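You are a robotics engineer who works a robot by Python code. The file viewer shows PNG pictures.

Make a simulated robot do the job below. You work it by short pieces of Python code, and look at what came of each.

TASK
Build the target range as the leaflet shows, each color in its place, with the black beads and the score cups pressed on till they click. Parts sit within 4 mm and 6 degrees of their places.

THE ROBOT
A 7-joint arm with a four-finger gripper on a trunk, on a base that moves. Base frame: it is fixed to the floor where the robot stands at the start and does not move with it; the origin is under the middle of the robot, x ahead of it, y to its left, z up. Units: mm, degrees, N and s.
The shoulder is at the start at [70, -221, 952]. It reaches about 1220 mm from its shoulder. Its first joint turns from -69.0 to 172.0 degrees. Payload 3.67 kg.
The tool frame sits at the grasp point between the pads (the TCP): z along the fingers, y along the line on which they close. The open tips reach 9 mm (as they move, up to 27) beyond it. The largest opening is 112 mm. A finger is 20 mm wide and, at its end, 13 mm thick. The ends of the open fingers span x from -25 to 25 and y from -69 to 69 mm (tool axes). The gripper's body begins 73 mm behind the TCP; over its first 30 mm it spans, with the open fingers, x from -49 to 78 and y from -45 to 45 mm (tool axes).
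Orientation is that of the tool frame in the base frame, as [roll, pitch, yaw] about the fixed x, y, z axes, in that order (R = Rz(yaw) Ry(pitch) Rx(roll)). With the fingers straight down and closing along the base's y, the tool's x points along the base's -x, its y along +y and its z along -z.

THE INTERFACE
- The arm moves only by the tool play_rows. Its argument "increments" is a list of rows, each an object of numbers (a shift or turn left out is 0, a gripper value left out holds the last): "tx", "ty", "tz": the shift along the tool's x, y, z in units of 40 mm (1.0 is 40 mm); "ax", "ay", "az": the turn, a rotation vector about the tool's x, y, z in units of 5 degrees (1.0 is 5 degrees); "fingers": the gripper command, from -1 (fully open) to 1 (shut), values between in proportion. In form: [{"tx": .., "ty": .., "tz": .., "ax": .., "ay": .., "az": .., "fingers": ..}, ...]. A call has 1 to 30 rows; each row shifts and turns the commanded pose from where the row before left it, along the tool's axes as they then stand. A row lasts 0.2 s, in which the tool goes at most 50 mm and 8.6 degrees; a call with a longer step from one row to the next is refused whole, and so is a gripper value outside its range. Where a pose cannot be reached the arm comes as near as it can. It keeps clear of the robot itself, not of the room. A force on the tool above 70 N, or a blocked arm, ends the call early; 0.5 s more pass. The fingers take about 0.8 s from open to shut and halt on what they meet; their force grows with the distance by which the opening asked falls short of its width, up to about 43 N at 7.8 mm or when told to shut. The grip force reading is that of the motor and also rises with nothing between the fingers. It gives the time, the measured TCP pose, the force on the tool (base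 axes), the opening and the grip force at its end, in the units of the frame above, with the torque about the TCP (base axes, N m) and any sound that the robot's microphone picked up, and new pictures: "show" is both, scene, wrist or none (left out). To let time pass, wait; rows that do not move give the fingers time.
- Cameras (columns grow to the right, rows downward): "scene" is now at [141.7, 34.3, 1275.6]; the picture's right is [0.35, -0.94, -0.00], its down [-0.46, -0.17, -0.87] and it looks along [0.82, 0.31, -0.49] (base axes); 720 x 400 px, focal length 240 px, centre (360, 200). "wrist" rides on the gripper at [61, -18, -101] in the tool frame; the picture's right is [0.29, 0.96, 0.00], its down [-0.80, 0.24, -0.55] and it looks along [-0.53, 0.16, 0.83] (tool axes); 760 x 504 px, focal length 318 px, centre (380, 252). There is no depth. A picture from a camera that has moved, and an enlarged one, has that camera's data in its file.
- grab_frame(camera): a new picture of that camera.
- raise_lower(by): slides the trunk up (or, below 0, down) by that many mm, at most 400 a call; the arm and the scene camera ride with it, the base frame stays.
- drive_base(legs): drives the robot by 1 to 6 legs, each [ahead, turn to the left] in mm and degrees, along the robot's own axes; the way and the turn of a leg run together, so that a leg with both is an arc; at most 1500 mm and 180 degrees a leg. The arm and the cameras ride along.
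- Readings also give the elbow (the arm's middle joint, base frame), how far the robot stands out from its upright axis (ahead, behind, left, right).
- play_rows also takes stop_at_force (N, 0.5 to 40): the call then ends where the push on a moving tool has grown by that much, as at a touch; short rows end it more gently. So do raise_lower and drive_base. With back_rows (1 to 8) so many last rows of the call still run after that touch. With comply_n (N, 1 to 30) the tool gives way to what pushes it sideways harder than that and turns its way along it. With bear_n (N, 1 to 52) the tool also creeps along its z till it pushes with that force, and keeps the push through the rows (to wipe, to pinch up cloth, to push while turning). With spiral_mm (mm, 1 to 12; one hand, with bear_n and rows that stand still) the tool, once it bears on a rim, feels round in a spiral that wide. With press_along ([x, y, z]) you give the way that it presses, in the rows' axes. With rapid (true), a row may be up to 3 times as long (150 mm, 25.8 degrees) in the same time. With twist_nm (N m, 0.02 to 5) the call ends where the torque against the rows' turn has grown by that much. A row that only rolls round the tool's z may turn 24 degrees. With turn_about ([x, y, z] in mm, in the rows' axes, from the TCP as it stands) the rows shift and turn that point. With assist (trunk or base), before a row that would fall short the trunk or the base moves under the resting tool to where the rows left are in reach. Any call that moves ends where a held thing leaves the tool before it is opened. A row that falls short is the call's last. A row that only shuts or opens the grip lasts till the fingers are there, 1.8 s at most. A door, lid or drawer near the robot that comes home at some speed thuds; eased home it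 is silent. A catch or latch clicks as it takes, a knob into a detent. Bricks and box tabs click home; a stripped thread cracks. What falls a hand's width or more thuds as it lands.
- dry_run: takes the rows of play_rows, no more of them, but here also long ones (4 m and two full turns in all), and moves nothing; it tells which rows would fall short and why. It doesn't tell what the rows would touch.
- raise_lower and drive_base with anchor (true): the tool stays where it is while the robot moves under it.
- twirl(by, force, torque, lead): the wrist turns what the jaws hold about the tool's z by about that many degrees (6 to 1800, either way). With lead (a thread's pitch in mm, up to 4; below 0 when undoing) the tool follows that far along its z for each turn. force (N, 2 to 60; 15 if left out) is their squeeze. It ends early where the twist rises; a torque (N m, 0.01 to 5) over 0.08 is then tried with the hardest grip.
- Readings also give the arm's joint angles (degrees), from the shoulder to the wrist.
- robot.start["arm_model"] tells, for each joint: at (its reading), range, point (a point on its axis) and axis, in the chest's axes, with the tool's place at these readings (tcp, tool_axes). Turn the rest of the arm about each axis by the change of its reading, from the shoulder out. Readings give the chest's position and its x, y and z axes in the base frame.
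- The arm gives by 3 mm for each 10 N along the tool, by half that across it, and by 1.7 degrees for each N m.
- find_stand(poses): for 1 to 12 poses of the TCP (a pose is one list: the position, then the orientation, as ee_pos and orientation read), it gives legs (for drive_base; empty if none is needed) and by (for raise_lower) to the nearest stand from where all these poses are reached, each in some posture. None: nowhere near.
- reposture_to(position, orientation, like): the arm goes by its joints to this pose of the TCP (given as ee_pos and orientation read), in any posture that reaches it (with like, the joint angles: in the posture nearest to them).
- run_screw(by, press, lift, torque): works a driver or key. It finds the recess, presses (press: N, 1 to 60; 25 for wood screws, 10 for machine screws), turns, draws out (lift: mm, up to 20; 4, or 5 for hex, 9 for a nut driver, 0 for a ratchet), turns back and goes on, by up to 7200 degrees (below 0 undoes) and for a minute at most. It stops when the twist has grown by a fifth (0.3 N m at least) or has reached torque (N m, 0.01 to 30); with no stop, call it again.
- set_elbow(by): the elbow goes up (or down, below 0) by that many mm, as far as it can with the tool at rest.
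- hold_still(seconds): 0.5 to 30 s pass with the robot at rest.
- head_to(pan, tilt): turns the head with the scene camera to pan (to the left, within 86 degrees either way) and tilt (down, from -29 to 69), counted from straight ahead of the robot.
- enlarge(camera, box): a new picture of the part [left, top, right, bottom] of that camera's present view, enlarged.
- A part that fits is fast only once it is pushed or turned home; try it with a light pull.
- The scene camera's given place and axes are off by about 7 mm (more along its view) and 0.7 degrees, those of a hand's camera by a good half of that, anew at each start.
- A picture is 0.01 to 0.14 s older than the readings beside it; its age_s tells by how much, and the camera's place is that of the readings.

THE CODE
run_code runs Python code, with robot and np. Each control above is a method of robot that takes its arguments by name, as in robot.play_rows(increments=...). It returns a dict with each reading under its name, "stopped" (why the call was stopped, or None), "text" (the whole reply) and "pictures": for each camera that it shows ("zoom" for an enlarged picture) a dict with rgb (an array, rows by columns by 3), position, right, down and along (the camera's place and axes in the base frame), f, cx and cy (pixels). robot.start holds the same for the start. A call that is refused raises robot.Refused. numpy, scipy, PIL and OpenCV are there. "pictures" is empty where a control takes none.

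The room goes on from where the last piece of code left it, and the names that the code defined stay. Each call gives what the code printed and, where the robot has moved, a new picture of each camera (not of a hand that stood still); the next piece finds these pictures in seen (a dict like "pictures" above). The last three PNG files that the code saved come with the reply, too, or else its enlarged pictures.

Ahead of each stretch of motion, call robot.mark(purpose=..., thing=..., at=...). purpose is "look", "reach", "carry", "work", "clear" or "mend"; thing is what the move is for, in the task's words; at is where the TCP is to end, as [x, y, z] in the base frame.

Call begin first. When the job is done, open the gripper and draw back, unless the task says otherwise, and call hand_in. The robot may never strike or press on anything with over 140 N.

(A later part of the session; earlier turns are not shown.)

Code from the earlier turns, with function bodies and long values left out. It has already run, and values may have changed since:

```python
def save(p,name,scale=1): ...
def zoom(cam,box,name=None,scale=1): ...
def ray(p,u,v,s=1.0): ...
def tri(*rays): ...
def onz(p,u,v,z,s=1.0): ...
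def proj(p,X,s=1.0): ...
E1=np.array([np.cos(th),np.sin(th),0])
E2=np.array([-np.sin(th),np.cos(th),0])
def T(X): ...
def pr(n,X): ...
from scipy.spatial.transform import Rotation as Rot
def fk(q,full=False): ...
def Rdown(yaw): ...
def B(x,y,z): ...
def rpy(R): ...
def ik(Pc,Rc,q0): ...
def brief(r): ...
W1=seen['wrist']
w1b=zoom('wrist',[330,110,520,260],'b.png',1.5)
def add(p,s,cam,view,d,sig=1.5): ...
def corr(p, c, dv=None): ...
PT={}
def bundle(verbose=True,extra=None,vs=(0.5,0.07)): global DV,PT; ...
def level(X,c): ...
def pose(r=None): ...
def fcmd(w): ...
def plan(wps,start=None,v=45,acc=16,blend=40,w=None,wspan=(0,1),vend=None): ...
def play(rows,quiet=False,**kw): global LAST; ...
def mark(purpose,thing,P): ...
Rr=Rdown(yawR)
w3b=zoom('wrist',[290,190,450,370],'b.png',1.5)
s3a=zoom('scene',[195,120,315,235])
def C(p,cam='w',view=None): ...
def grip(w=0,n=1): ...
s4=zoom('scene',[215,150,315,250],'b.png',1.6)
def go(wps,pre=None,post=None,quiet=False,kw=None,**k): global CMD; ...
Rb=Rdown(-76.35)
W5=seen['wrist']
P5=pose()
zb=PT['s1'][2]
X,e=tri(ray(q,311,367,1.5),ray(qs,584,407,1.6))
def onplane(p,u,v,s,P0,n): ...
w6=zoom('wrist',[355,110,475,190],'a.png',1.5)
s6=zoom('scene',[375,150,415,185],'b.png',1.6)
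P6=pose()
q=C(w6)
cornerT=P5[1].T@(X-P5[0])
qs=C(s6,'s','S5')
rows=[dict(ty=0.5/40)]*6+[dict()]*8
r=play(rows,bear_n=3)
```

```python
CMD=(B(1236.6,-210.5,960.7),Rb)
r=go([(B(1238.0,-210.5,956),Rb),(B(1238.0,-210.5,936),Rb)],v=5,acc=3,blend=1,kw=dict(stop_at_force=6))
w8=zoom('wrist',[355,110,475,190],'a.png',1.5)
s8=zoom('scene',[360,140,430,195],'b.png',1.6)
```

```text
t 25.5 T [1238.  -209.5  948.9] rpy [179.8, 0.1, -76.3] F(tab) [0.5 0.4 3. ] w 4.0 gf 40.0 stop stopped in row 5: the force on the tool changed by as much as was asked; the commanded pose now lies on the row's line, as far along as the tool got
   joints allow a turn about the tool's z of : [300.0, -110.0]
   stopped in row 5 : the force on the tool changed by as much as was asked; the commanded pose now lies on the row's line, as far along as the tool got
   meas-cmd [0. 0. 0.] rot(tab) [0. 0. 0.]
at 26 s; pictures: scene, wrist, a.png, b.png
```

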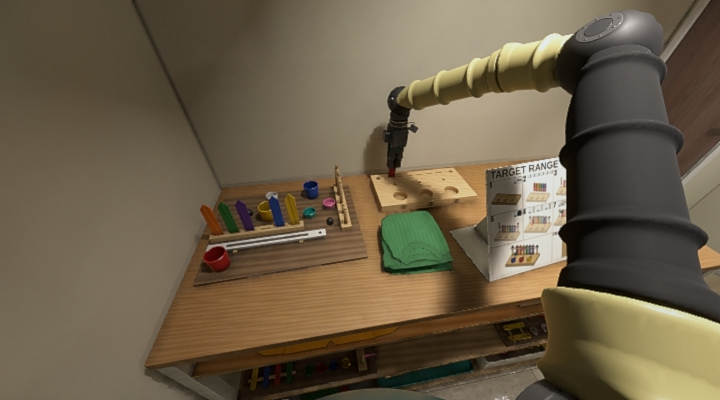

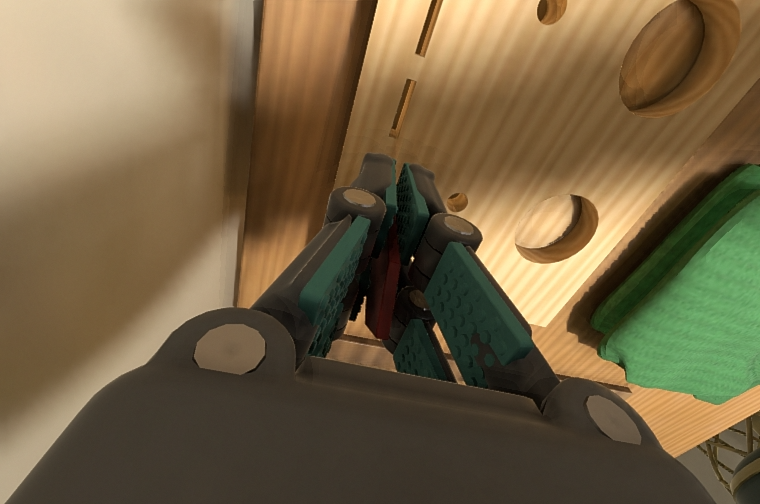

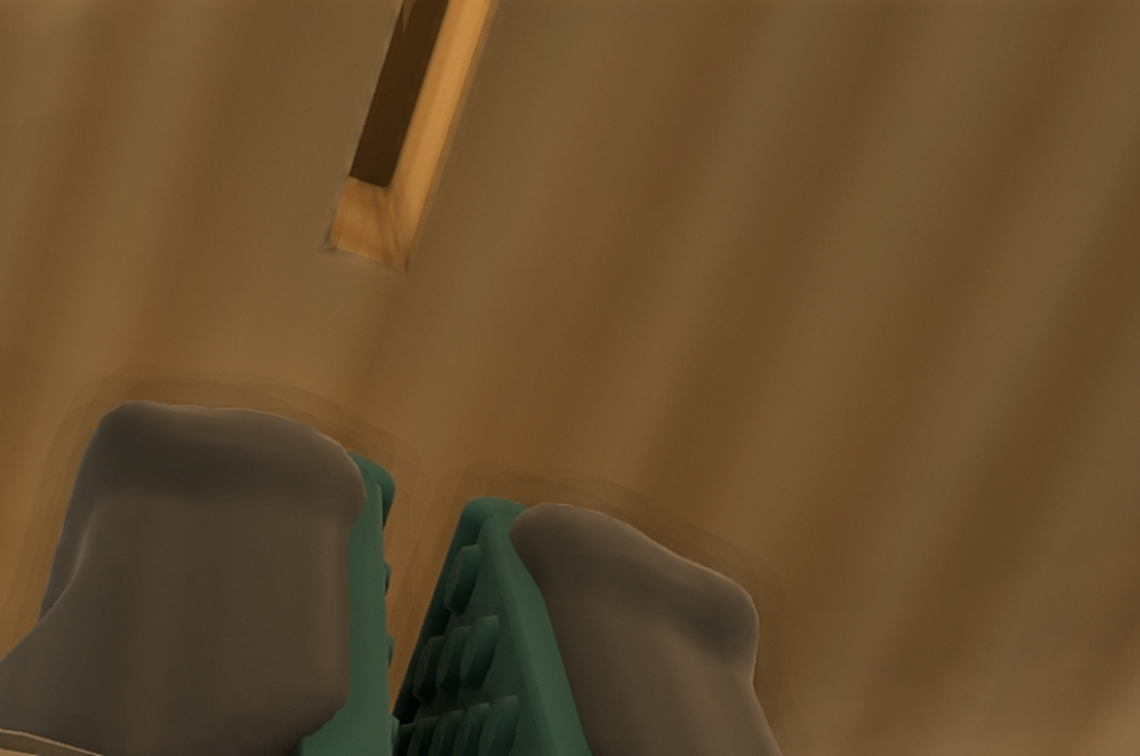

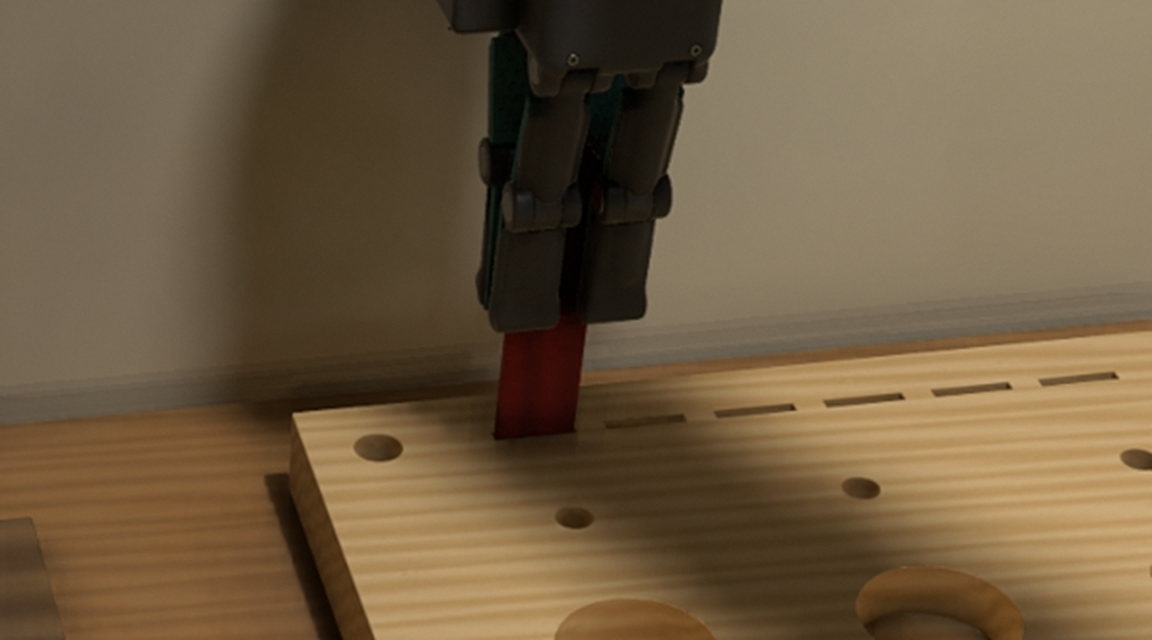

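```python
q=C(w8)
pr('slot bottom',onplane(q,369,182,1.5,onz(q,368,258,zb,1.5),E2))
for p,view,s,uv in [(w1b,'W1',1.5,[(1140,147),(705,756)]),(w3b,'W3',1.5,[(355,435),(745,532)]),(W1,'W1',1,[(618,28),(419,304)]),(W5,'W5',1,[(283,0),(245,305)])]:
    for u,v in uv: pr('table edge',onz(C(p,'w',view),u,v,841,s))
qs=C(s4,'s','S2'); Pg=B(1048,257.7,943.4)
for n,u,v in [('box',341,200),('box',367,266),('body',375,190),('wrist',336,55),('wrist',281,0),('cam',686,130),('cam',660,168)]:
    X=onplane(qs,u,v,1.6,Pg,E1); print(n,Rr.T@(X-Pg))
s9=zoom('scene',[370,70,440,150],'a.png',1.6)
save(s3a,'b.png',1.6)
```

```text
slot bottom            [1257.2   74.8  854. ]  table: [1237.9 -231.6  854. ]
table edge             [753.4 673.  841. ]  table: [893.8 470.8 841. ]
table edge             [1034.4  740.9  841. ]  table: [1182.9  468.6  841. ]
table edge             [915.7 709.7 841. ]  table: [1060.2  467.1  841. ]
table edge             [795.9 681.4 841. ]  table: [937.1 468.6 841. ]
table edge             [580.5 631.9 841. ]  table: [716.1 472.7 841. ]
table edge             [1178.9  772.6  841. ]  table: [1330.8  464.5  841. ]
table edge             [1348.7   53.2  841. ]  table: [1321.5 -274.7  841. ]
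table edge             [1290.5  319.8  841. ]  table: [1329.6   -1.9  841. ]
box [ -54.1   -1.  -109.3]
box [-55.   -1.  -74.8]
body [ -39.8   -0.8 -112.5]
wrist [ -34.1   -0.6 -175.5]
wrist [ -45.4   -0.9 -200.2]
cam [  87.6    1.7 -127.4]
cam [  73.4    1.4 -109.9]
at 26 s; pictures: a.png, b.png
```

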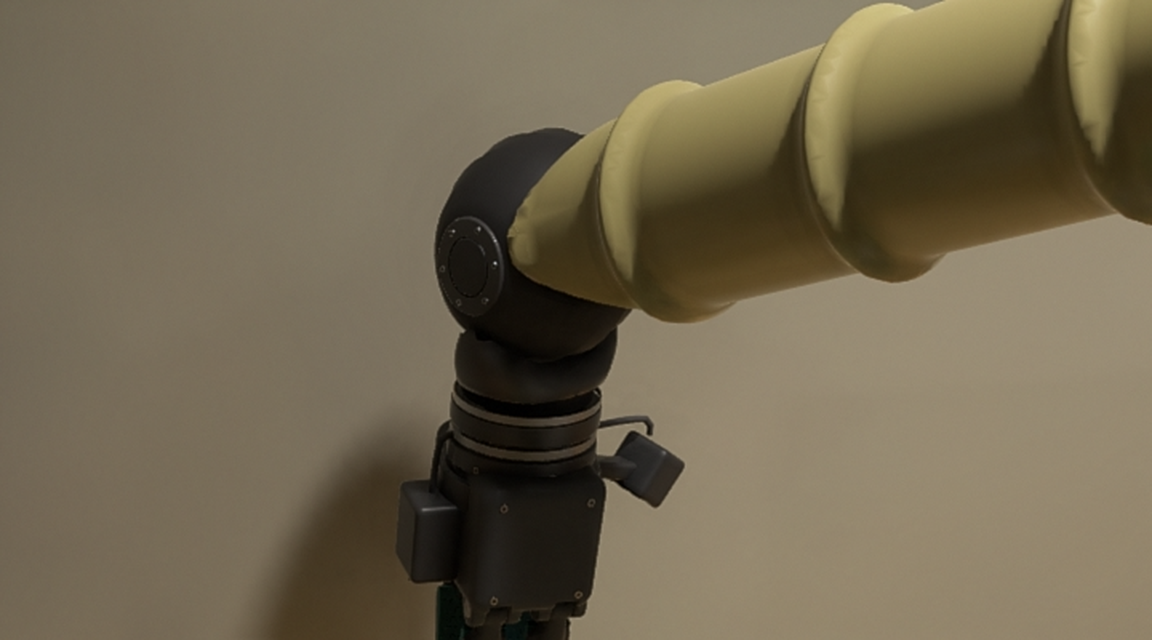

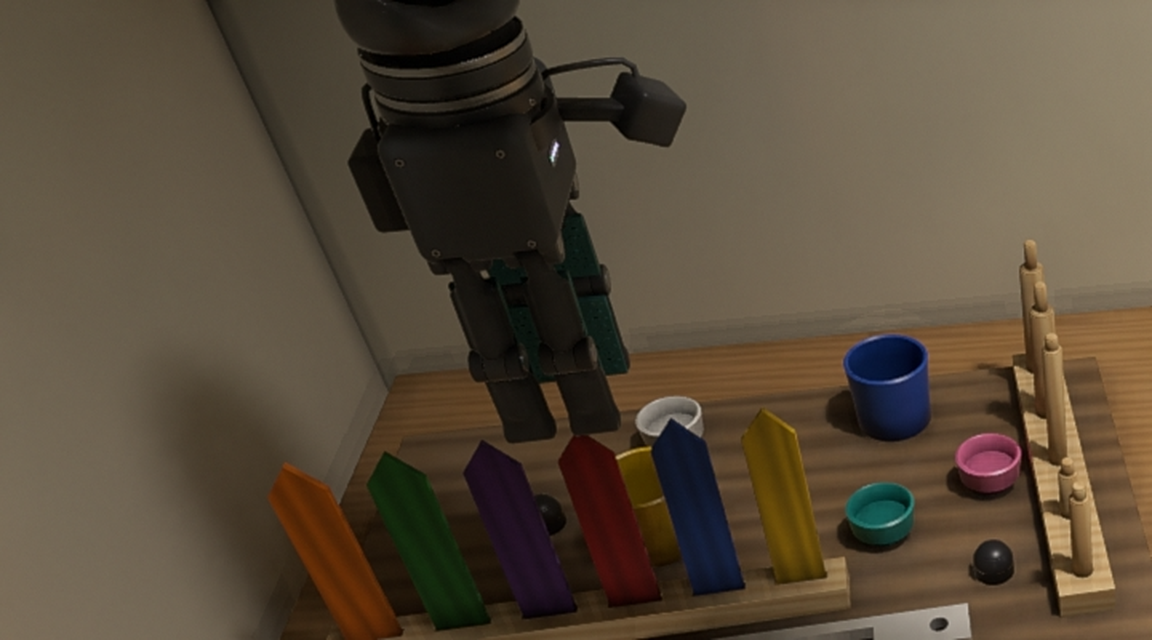

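```python
def go(wps,pre=None,post=None,quiet=False,kw=None,**k):
    global CMD
    rows=(pre or [])+plan(wps,start=CMD,**k)+(post or [])
    r=play(rows,quiet=quiet,**(kw or {}))
    P,R=pose(); E=np.array(wps[-1][0],float)
    if r['stopped']:
        A=np.array(wps[-2][0],float) if len(wps)>1 else CMD[0]
        d=(E-A)/np.linalg.norm(E-A); CMD=(A+d*((P-A)@d),wps[-1][1])
    else: CMD=(E,wps[-1][1])
    if not quiet:
        with np.printoptions(precision=2): print('   meas-cmd',T(P-CMD[0]),'rot(tab)',T(np.degrees(Rot.from_matrix(R@CMD[1].T).as_rotvec())))
    return r
_play=play
def play(rows,quiet=False,**kw):
    r=_play(rows,quiet=True,**kw)
    if not quiet:
        P,R=pose(); print('t',r['time'],'T',T(P),'rpy',r['orientation'],'F(tab)',T(r['force']),'M',r['moment'],'w',r['grip_width'],'gf',r['gripper_force'],'stop',(r['stopped'] or '')[:150])
        for k in r:
            if k not in ('stopped','time','ee_pos','orientation','force','grip_width','gripper_force','text','pictures','moment','joint angles','elbow','trunk travel left (down, up)','robot x, y, heading','stands out','chest position','chest axes','head pan, tilt') and not k.startswith('joints allow') and not k.startswith('stopped in'): print('  ',k,':',r[k])
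    return r
CMD=(B(1238.0,-210.5,948.5),Rb)
def release(thing,w):
    mark('clear',thing,CMD[0]); return play(grip(w))
def fetch_slat(col):
    t=T(PT['t_'+col]); c=T(CMD[0]); tg=B(t[0]-2.8,t[1]-3.0,944.5)
    mark('reach',col+' slat',tg)
    return go([(B(c[0],c[1],1075),CMD[1]),(B(t[0]-2.8,t[1]-3.0,1075),Rr),(tg,Rr)],blend=[50,50],v=48,acc=14,post=grip(0))
release('red slat',28)
t=T(PT['t_orange']); tg=B(t[0]-2.8,t[1]-3.0,944.5); c=T(CMD[0])
rows=plan([(B(c[0],c[1],1075),CMD[1]),(B(t[0]-2.8,t[1]-3.0,1075),Rr),(tg,Rr)],start=CMD,blend=[50,50],v=48,acc=14)
print(len(rows),robot.dry_run(increments=rows)['text'])
r=fetch_slat('orange')
s4=zoom('scene',[180,150,280,250],'a.png',1.6)
s8=zoom('scene',[360,140,430,195],'b.png',1.6)
```

```text
t 26.3 T [1238.5 -211.1  947.9] rpy [179.8, 0.1, -76.3] F(tab) [-0.4 -0.6  0.2] M [0.0, -0.02, 0.01] w 28.1 gf 0.0 stop 
   mean force : [-0.06, 0.42, 0.66]
21 every row is in reach
t 32.0 T [1044.2  395.9  947.4] rpy [179.8, 0.0, -74.9] F(tab) [-0.4  0.8 -0.5] M [0.08, 0.01, -0.03] w 4.2 gf 40.3 stop 
   meas-cmd [0.24 0.52 2.9 ] rot(tab) [-0.    0.2   0.02]
at 32 s; pictures: scene, wrist, a.png, b.png
```

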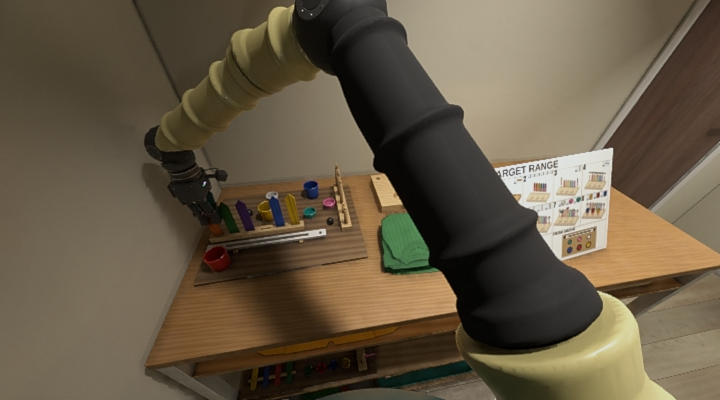

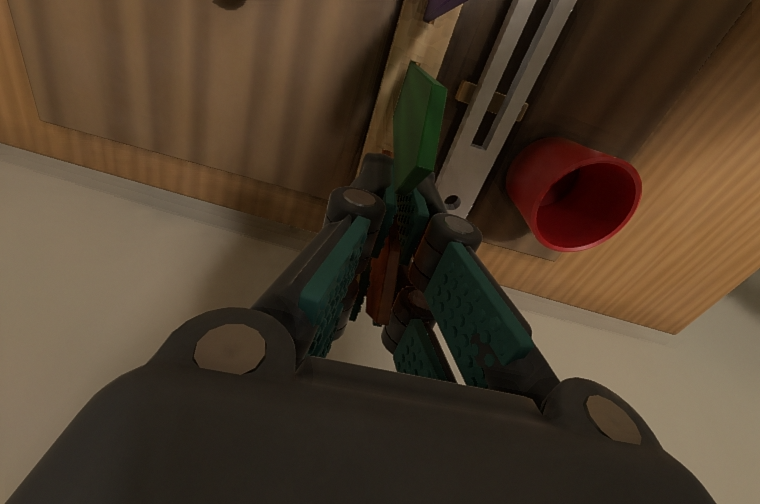

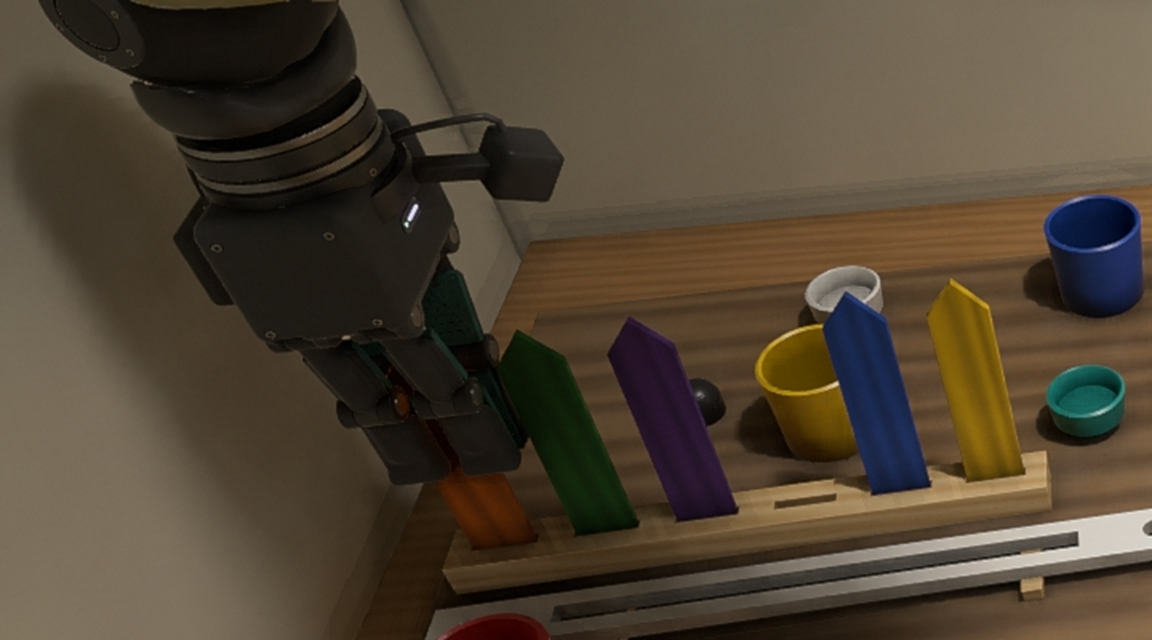

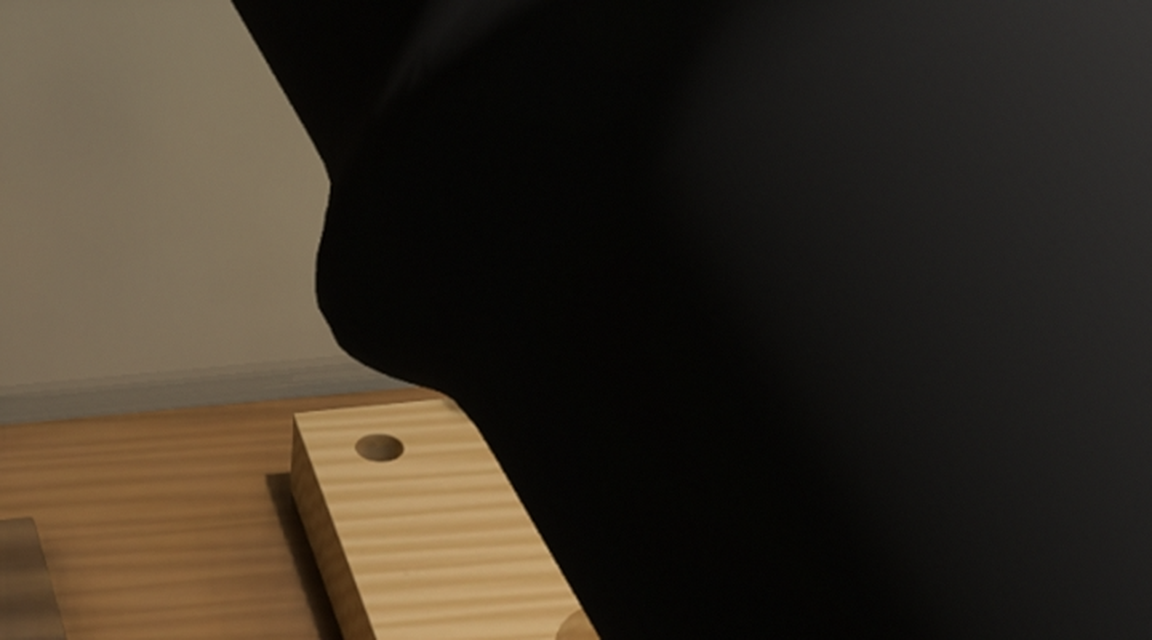

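```python
def carry_slat(col,k,dx=0.6,dy=-3.0,z=977.5):
    c=T(CMD[0]); s=T(PT['s%d'%k]); tg=B(s[0]+dx,s[1]+dy,z)
    mark('carry',col+' slat',B(s[0]+dx,s[1]+dy,950))
    y1=max(c[1]-190,70)
    r=go([(B(c[0],c[1],1050),Rr),(B(1125,y1,1122),Rr),(B(s[0]+dx,s[1]+dy,1122),Rb),(tg,Rb)],blend=[35,60,60],v=48,acc=12)
    look_slot(k); return r
def look_slot(k):
    global wz,sz,Pz
    Pz=pose(); wz=zoom('wrist',[355,110,475,190],'a.png',1.5)
    g=robot.grab_frame(camera='scene')['pictures']['scene']; u,v=proj(C(g,'s'),PT['s%d'%k])
    sz=zoom('scene',[u-22,v-26,u+22,v+8],'b.png',1.6)
r=carry_slat('orange',2)
```

```text
t 37.7 T [1237.6 -249.2  979.6] rpy [179.7, 0.4, -76.3] F(tab) [ 0.1  0.3 -0.4] M [0.01, -0.03, -0.01] w 4.2 gf 39.8 stop 
   meas-cmd [-1.22  0.8   2.1 ] rot(tab) [0.4  0.3  0.05]
at 38 s; pictures: scene, wrist, a.png, b.png
```

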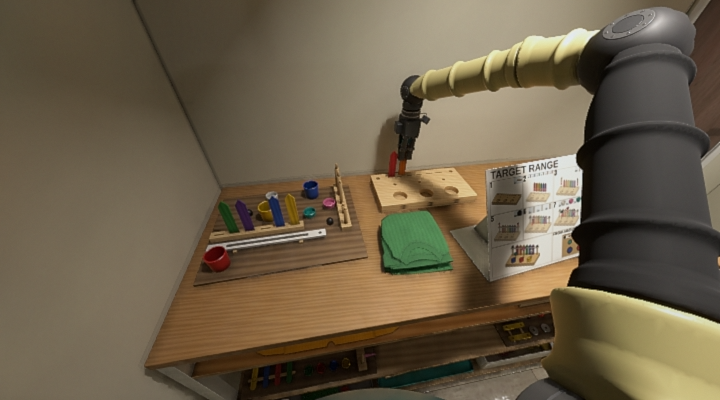

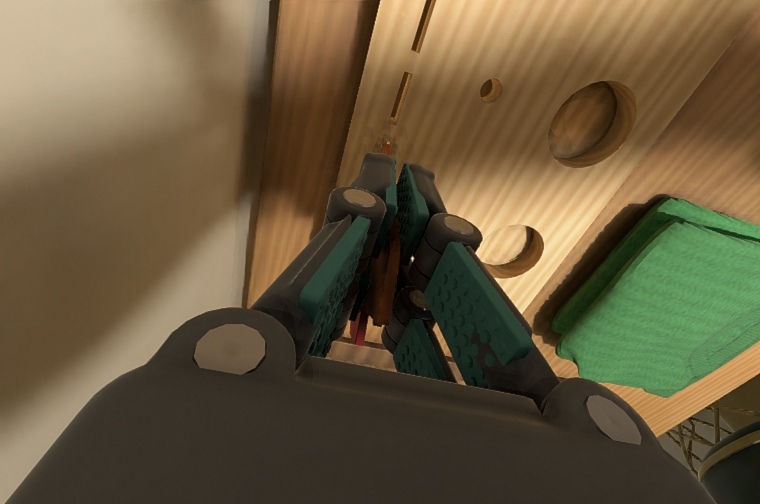

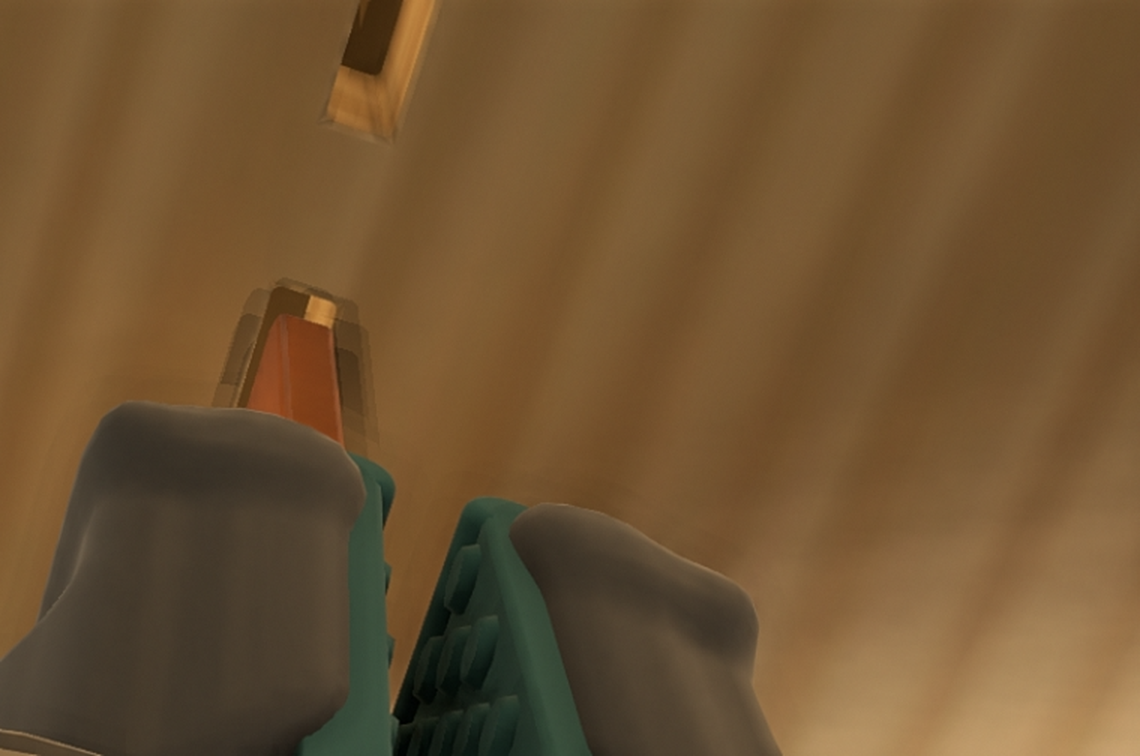

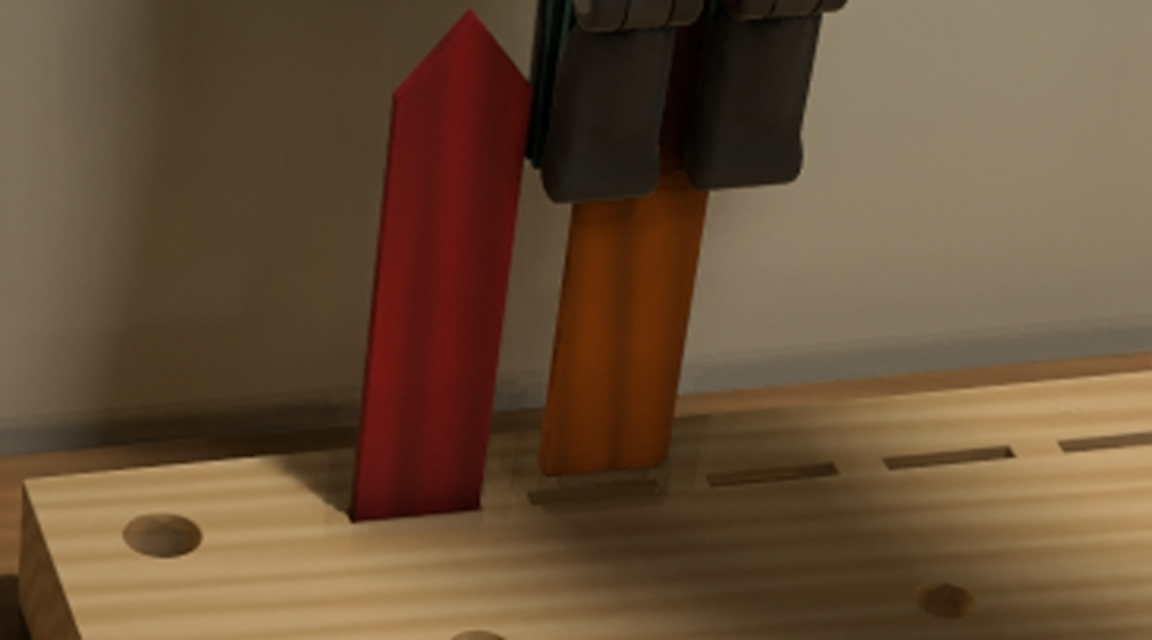

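```python
def slat_off(k,corner,slotend,hL,hR,sL,sR):
    q=C(wz); qs=C(sz,'s')
    E=onz(q,*slotend,zb,1.5); a=onz(qs,*sL,zb,1.6); b=onz(qs,*sR,zb,1.6); m=(a+b)/2
    h=6
    for i in range(3):
        Cn=onz(q,*corner,zb+h,1.5); d=T(Cn-E)
        L=onplane(qs,*hL,1.6,m+E1*(d[0]-1.7),E1); R_=onplane(qs,*hR,1.6,m+E1*(d[0]-1.7),E1); h=(L[2]+R_[2])/2-zb
    dyh=T((L+R_)/2-m)[1]
    with np.printoptions(precision=2): print('slot end',T(E),'corner-slot',d[:2],'(ideal 0, 0.6) head dy',round(dyh,2),'chamfer height',round(h,1),'widths',np.linalg.norm(L-R_),np.linalg.norm(a-b))
    return np.array([d[0],((d[1]-0.6)*2+dyh)/3,h-2])
off=slat_off(2,(306,321),(307.5,290),(540,465),(668,456),(529,498),(661,487)); print(off)
```

```text
slot end [1236.62 -260.96  873.31] corner-slot [ 0.39 -0.35] (ideal 0, 0.6) head dy -0.5 chamfer height 9.1 widths 28.67787866907526 29.302395960777513
[ 0.4 -0.8  7.1]
at 38 s; pictures: none, as the robot has not moved
```

```python
def rows_to(Pts,R=None):
    R=CMD[1]; Pc=CMD[0]; rows=[]
    for P in Pts:
        t=R.T@(P-Pc)/40; rows.append(dict(tx=float(t[0]),ty=float(t[1]),tz=float(t[2]))); Pc=P
    return rows
def insert(dx,dy,h,depth,f=5,slow=1.6,fast=5,lead=2.5):
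    """shift by dx,dy (table axes) while sinking h to the mouth, slowly through the mouth, then on to the bottom"""
    global CMD
    P0=CMD[0]; D=E1*dx+E2*dy; Pts=[]; z=0
    n1=max(2,int(np.ceil((h-lead)/3)))
    for i in range(n1): Pts.append(P0+D*min(1,(i+1)/(n1-0.5))-np.array([0,0,(h-lead)*(i+1)/n1]))
    z=h-lead
    while z<h+2.5: z+=slow; Pts.append(P0+D-np.array([0,0,z]))
    while z<h+depth+4: z+=fast; Pts.append(P0+D-np.array([0,0,z]))
    z0=pose()[0][2]
    r=play(rows_to(Pts),stop_at_force=f); sunk=z0-pose()[0][2]
    CMD=((P0+D-np.array([0,0,sunk])) if r['stopped'] else Pts[-1],CMD[1])
    if r['stopped']: CMD[0][2]=pose()[0][2]
    print('sunk',round(sunk,1),'depth',round(sunk-h,1)); return sunk-h
d=insert(-0.6,0.8,7.1,20)
look_slot(2)
```

```text
t 40.4 T [1237.5 -248.3  952.4] rpy [179.7, 0.3, -76.3] F(tab) [ 0.4 -0.3  0.4] M [0.02, -0.01, 0.01] w 4.2 gf 39.7 stop stopped in row 11: the force on the tool changed by as much as was asked; the commanded pose now lies on the row's line, as far along as the tool got
sunk 27.2 depth 20.1
at 40 s; pictures: scene, wrist, a.png, b.png
```

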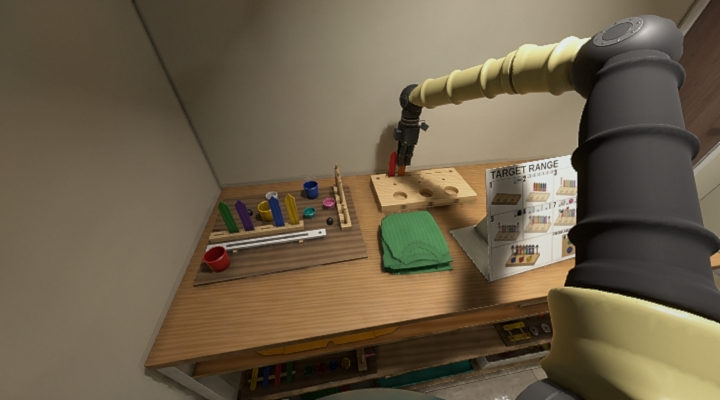

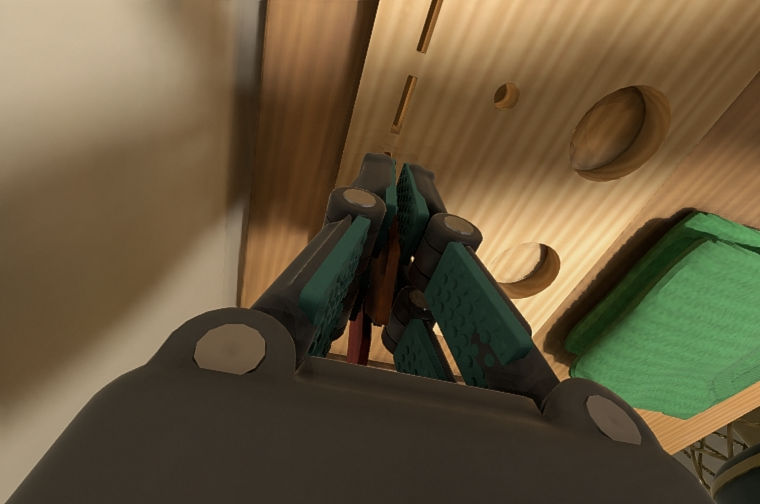

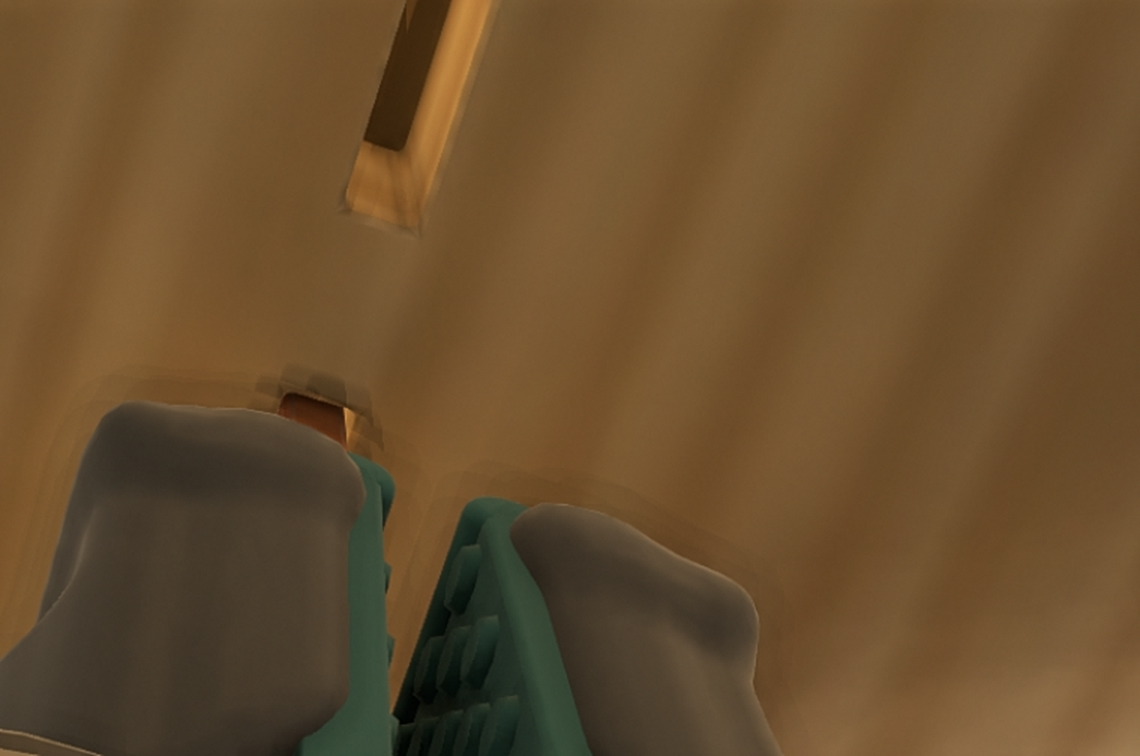

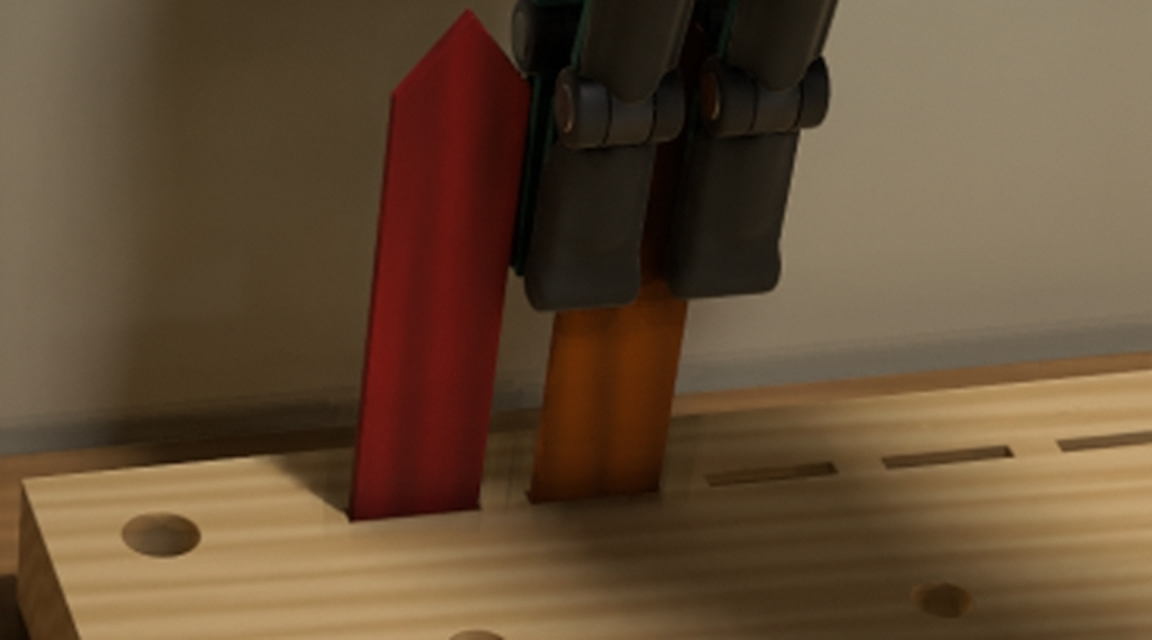

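```python
def fetch_slat(col,dy=-4.3):
    t=T(PT['t_'+col]); c=T(CMD[0]); tg=B(t[0]-2.6,t[1]+dy,946)
    mark('reach',col+' slat',tg)
    return go([(B(c[0],c[1],1075),CMD[1]),(B(t[0]-2.6,t[1]+dy,1075),Rr),(tg,Rr)],blend=[50,50],v=48,acc=14,post=grip(0))
release('orange slat',28)
r=fetch_slat('yellow')
assert not r['stopped'] and 2.5<r['grip_width']<6
r=carry_slat('yellow',3,dx=0.3,dy=-3.6,z=977.5)
```

```text
t 41.1 T [1237.5 -247.8  952.1] rpy [179.7, 0.0, -76.4] F(tab) [ 0.2  0.1 -0.6] M [0.04, -0.03, -0.01] w 28.0 gf 0.0 stop 
   mean force : [0.18, 0.27, 0.2]
t 45.6 T [1047.7  164.6  950.5] rpy [179.6, 0.2, -74.9] F(tab) [-0.6 -0.   0.5] M [-0.05, 0.02, -0.03] w 4.0 gf 40.1 stop 
   meas-cmd [-0.37  0.4   4.5 ] rot(tab) [0.19 0.4  0.02]
t 49.9 T [1236.7 -289.8  977. ] rpy [179.7, 0.3, -76.3] F(tab) [-0.6  0.1  0.2] M [-0.03, -0.03, 0.0] w 4.0 gf 40.3 stop 
   meas-cmd [-1.27  0.71 -0.5 ] rot(tab) [0.3  0.3  0.05]
at 50 s; pictures: scene, wrist, a.png, b.png
```

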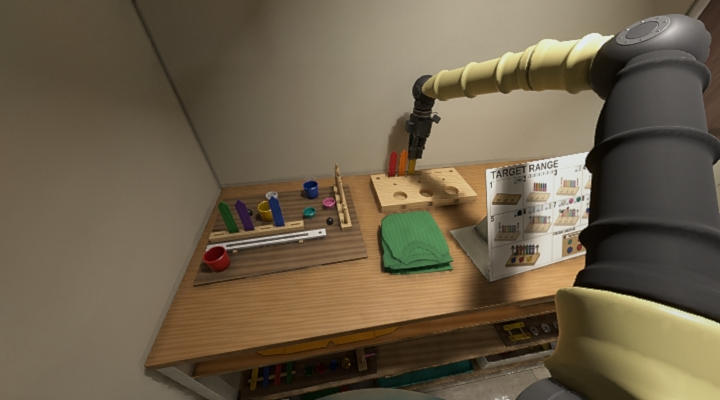

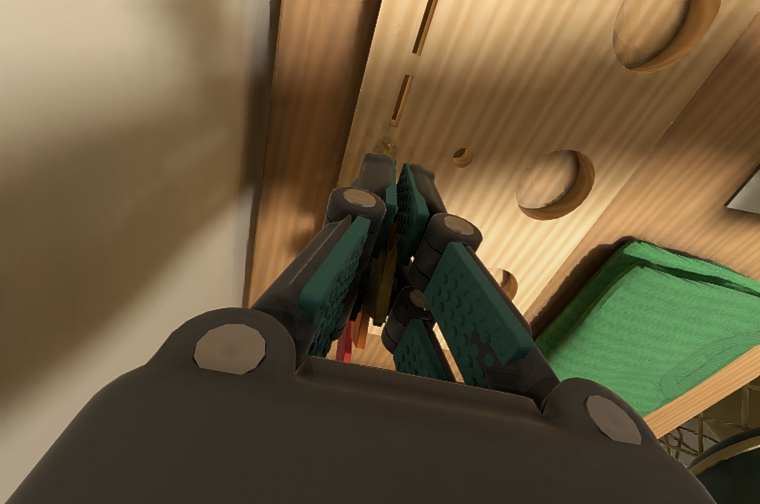

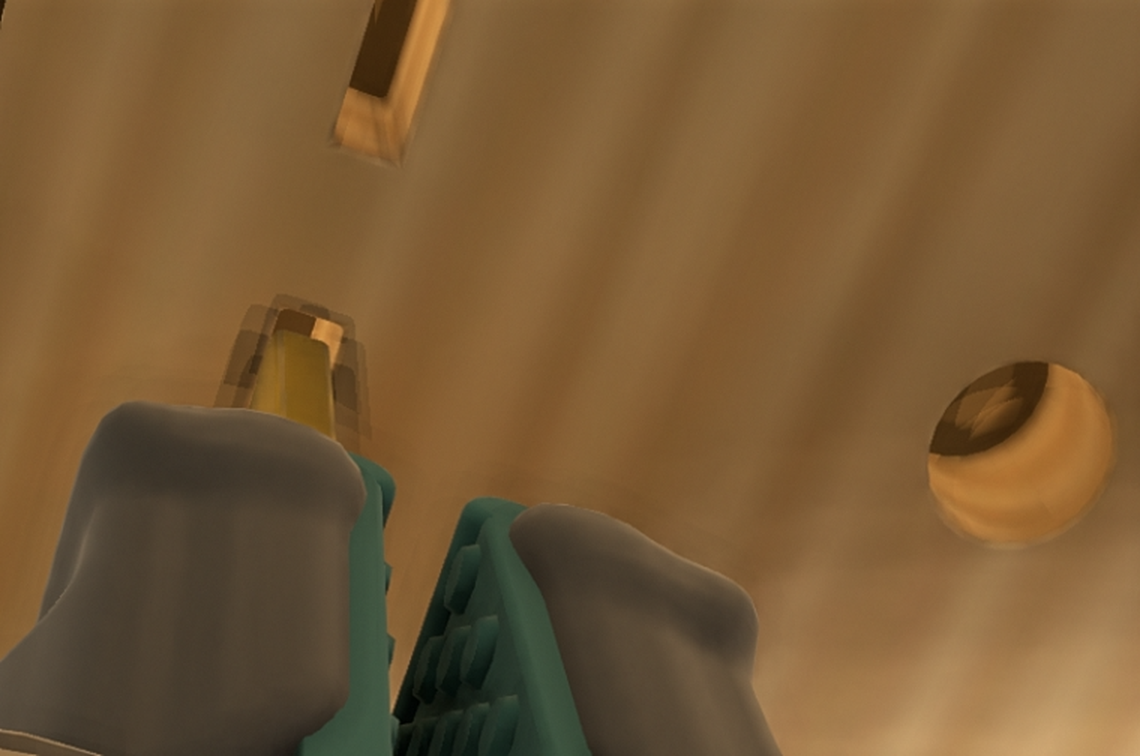

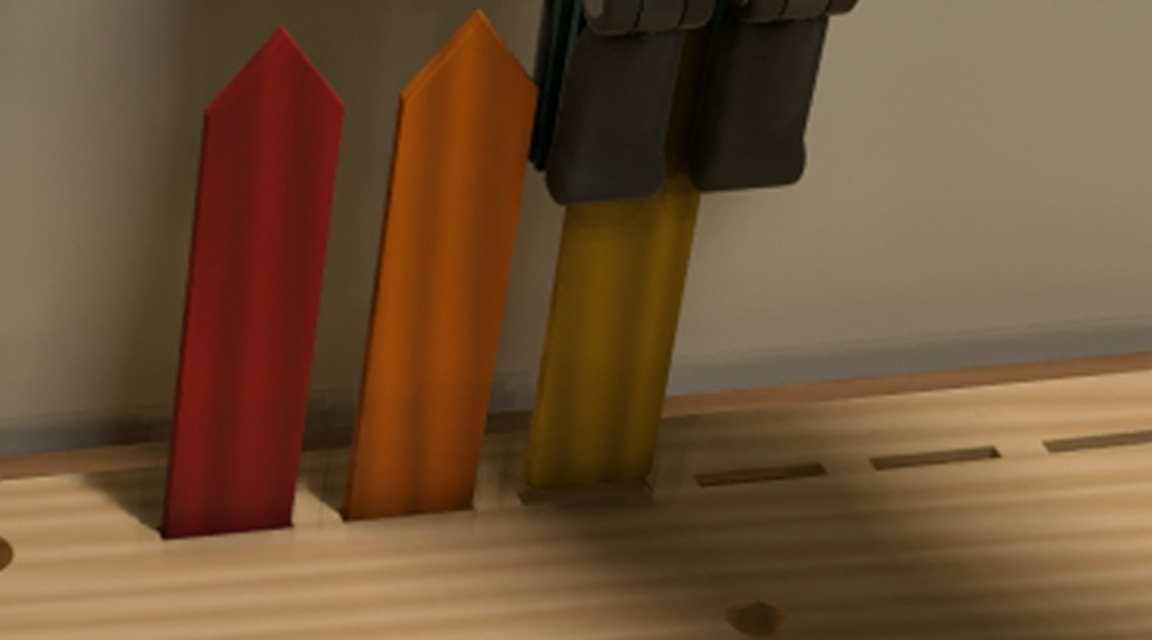

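```python
off=slat_off(3,(303,336.5),(312.5,314),(526,479),(652,469),(519,497),(651,485)); print(off)
assert abs(off[0])<2 and abs(off[1])<2
d=insert(-off[0]-0.2,-off[1],max(off[2],2.8),20,lead=min(2.5,max(off[2],2.8)-1))
look_slot(3)
```

```text
slot end [1236.79 -301.73  873.31] corner-slot [0.68 0.27] (ideal 0, 0.6) head dy 0.21 chamfer height 5.1 widths 28.61145750206227 29.728481834684544
[ 0.7 -0.1  3.1]
t 52.5 T [1235.6 -290.   954.5] rpy [-179.8, 0.3, -76.4] F(tab) [ 1.5 -0.4  0.8] M [-0.04, -0.14, -0.06] w 4.0 gf 40.8 stop stopped in row 10: the force on the tool changed by as much as was asked; the commanded pose now lies on the row's line, as far along as the tool got
sunk 22.5 depth 19.4
at 52 s; pictures: scene, wrist, a.png, b.png
```

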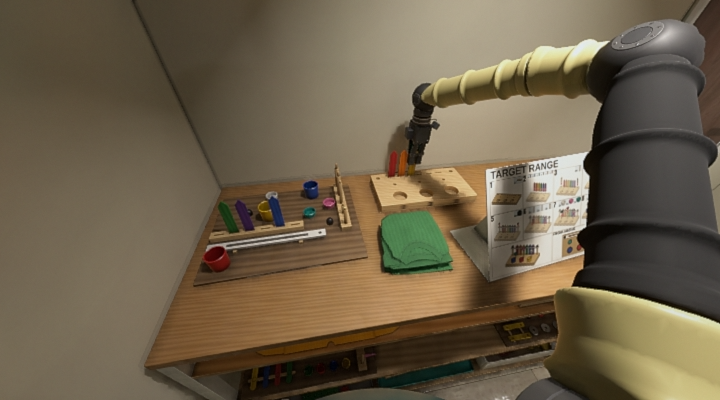

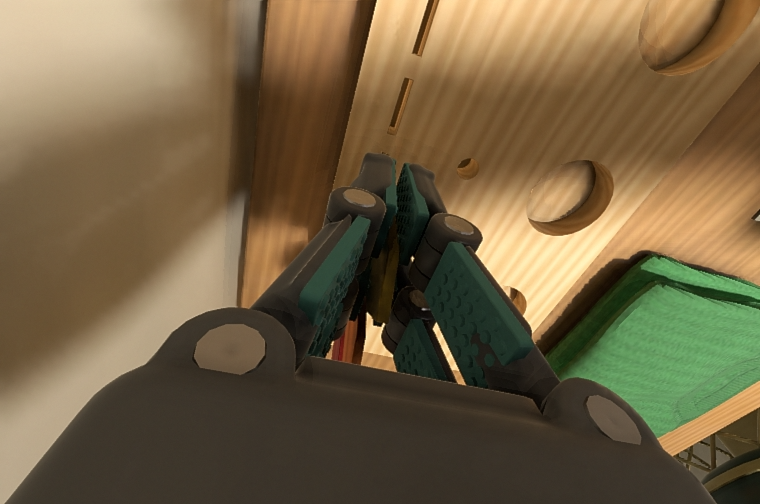

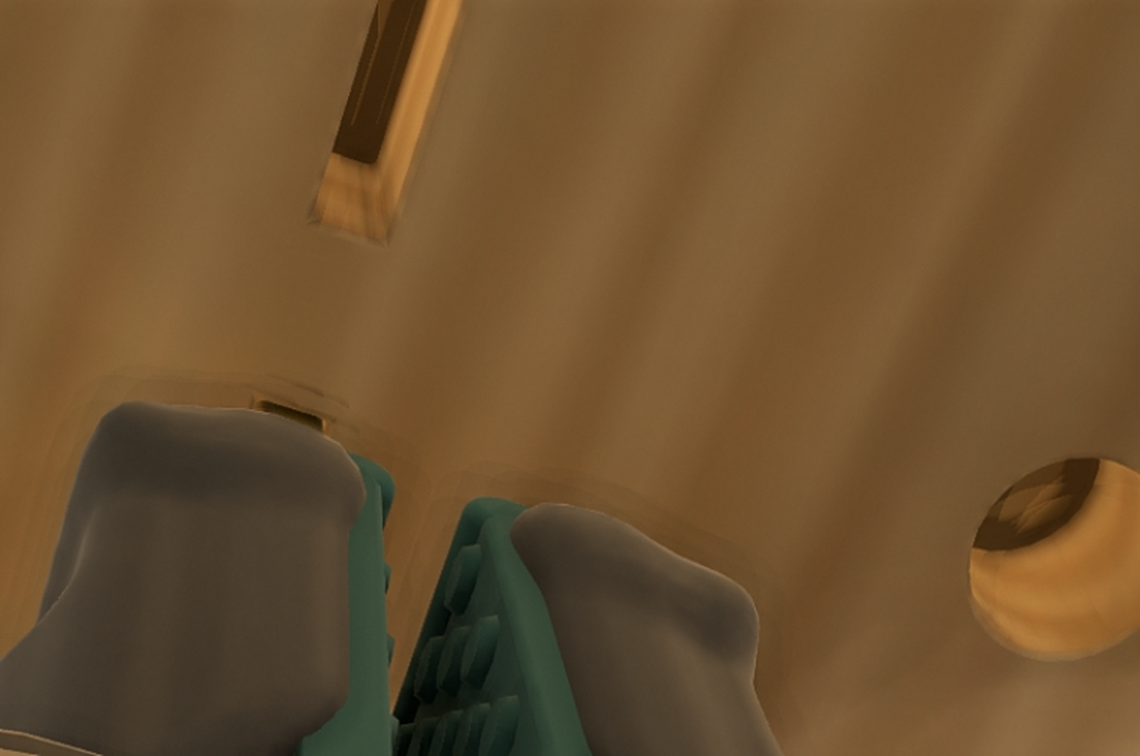

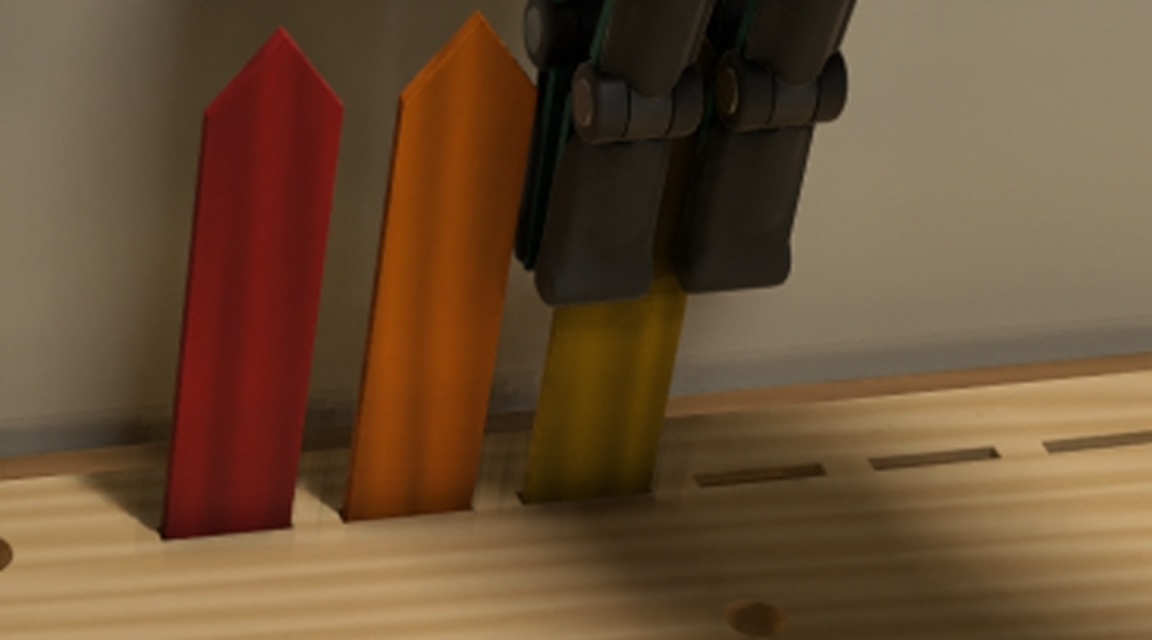

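```python
release('yellow slat',28)
r=fetch_slat('green')
assert not r['stopped'] and 2.5<r['grip_width']<6
r=carry_slat('green',4,dx=0.2,dy=-3.6,z=pose()[0][2]+30.5)
```

```text
t 53.0 T [1236.1 -289.8  955. ] rpy [179.7, 0.3, -76.5] F(tab) [-0.6 -0.3  0. ] M [-0.04, -0.02, -0.01] w 27.9 gf 0.1 stop 
   mean force : [0.34, -0.34, -0.21]
t 58.8 T [1042.1  350.   949.1] rpy [-180.0, 0.2, -74.9] F(tab) [ 0.3  0.1 -0.4] M [0.03, -0.07, 0.04] w 3.7 gf 40.3 stop 
   meas-cmd [-2.75  2.25  3.1 ] rot(tab) [0.2  0.   0.02]
t 64.0 T [1237.2 -333.   979.6] rpy [179.7, 0.1, -76.3] F(tab) [ 0.4 -0.5 -0.7] M [0.05, 0.01, 0.02] w 3.7 gf 39.9 stop 
   meas-cmd [-0.54 -2.36  0.  ] rot(tab) [0.1  0.3  0.05]
at 64 s; pictures: scene, wrist, a.png, b.png
```

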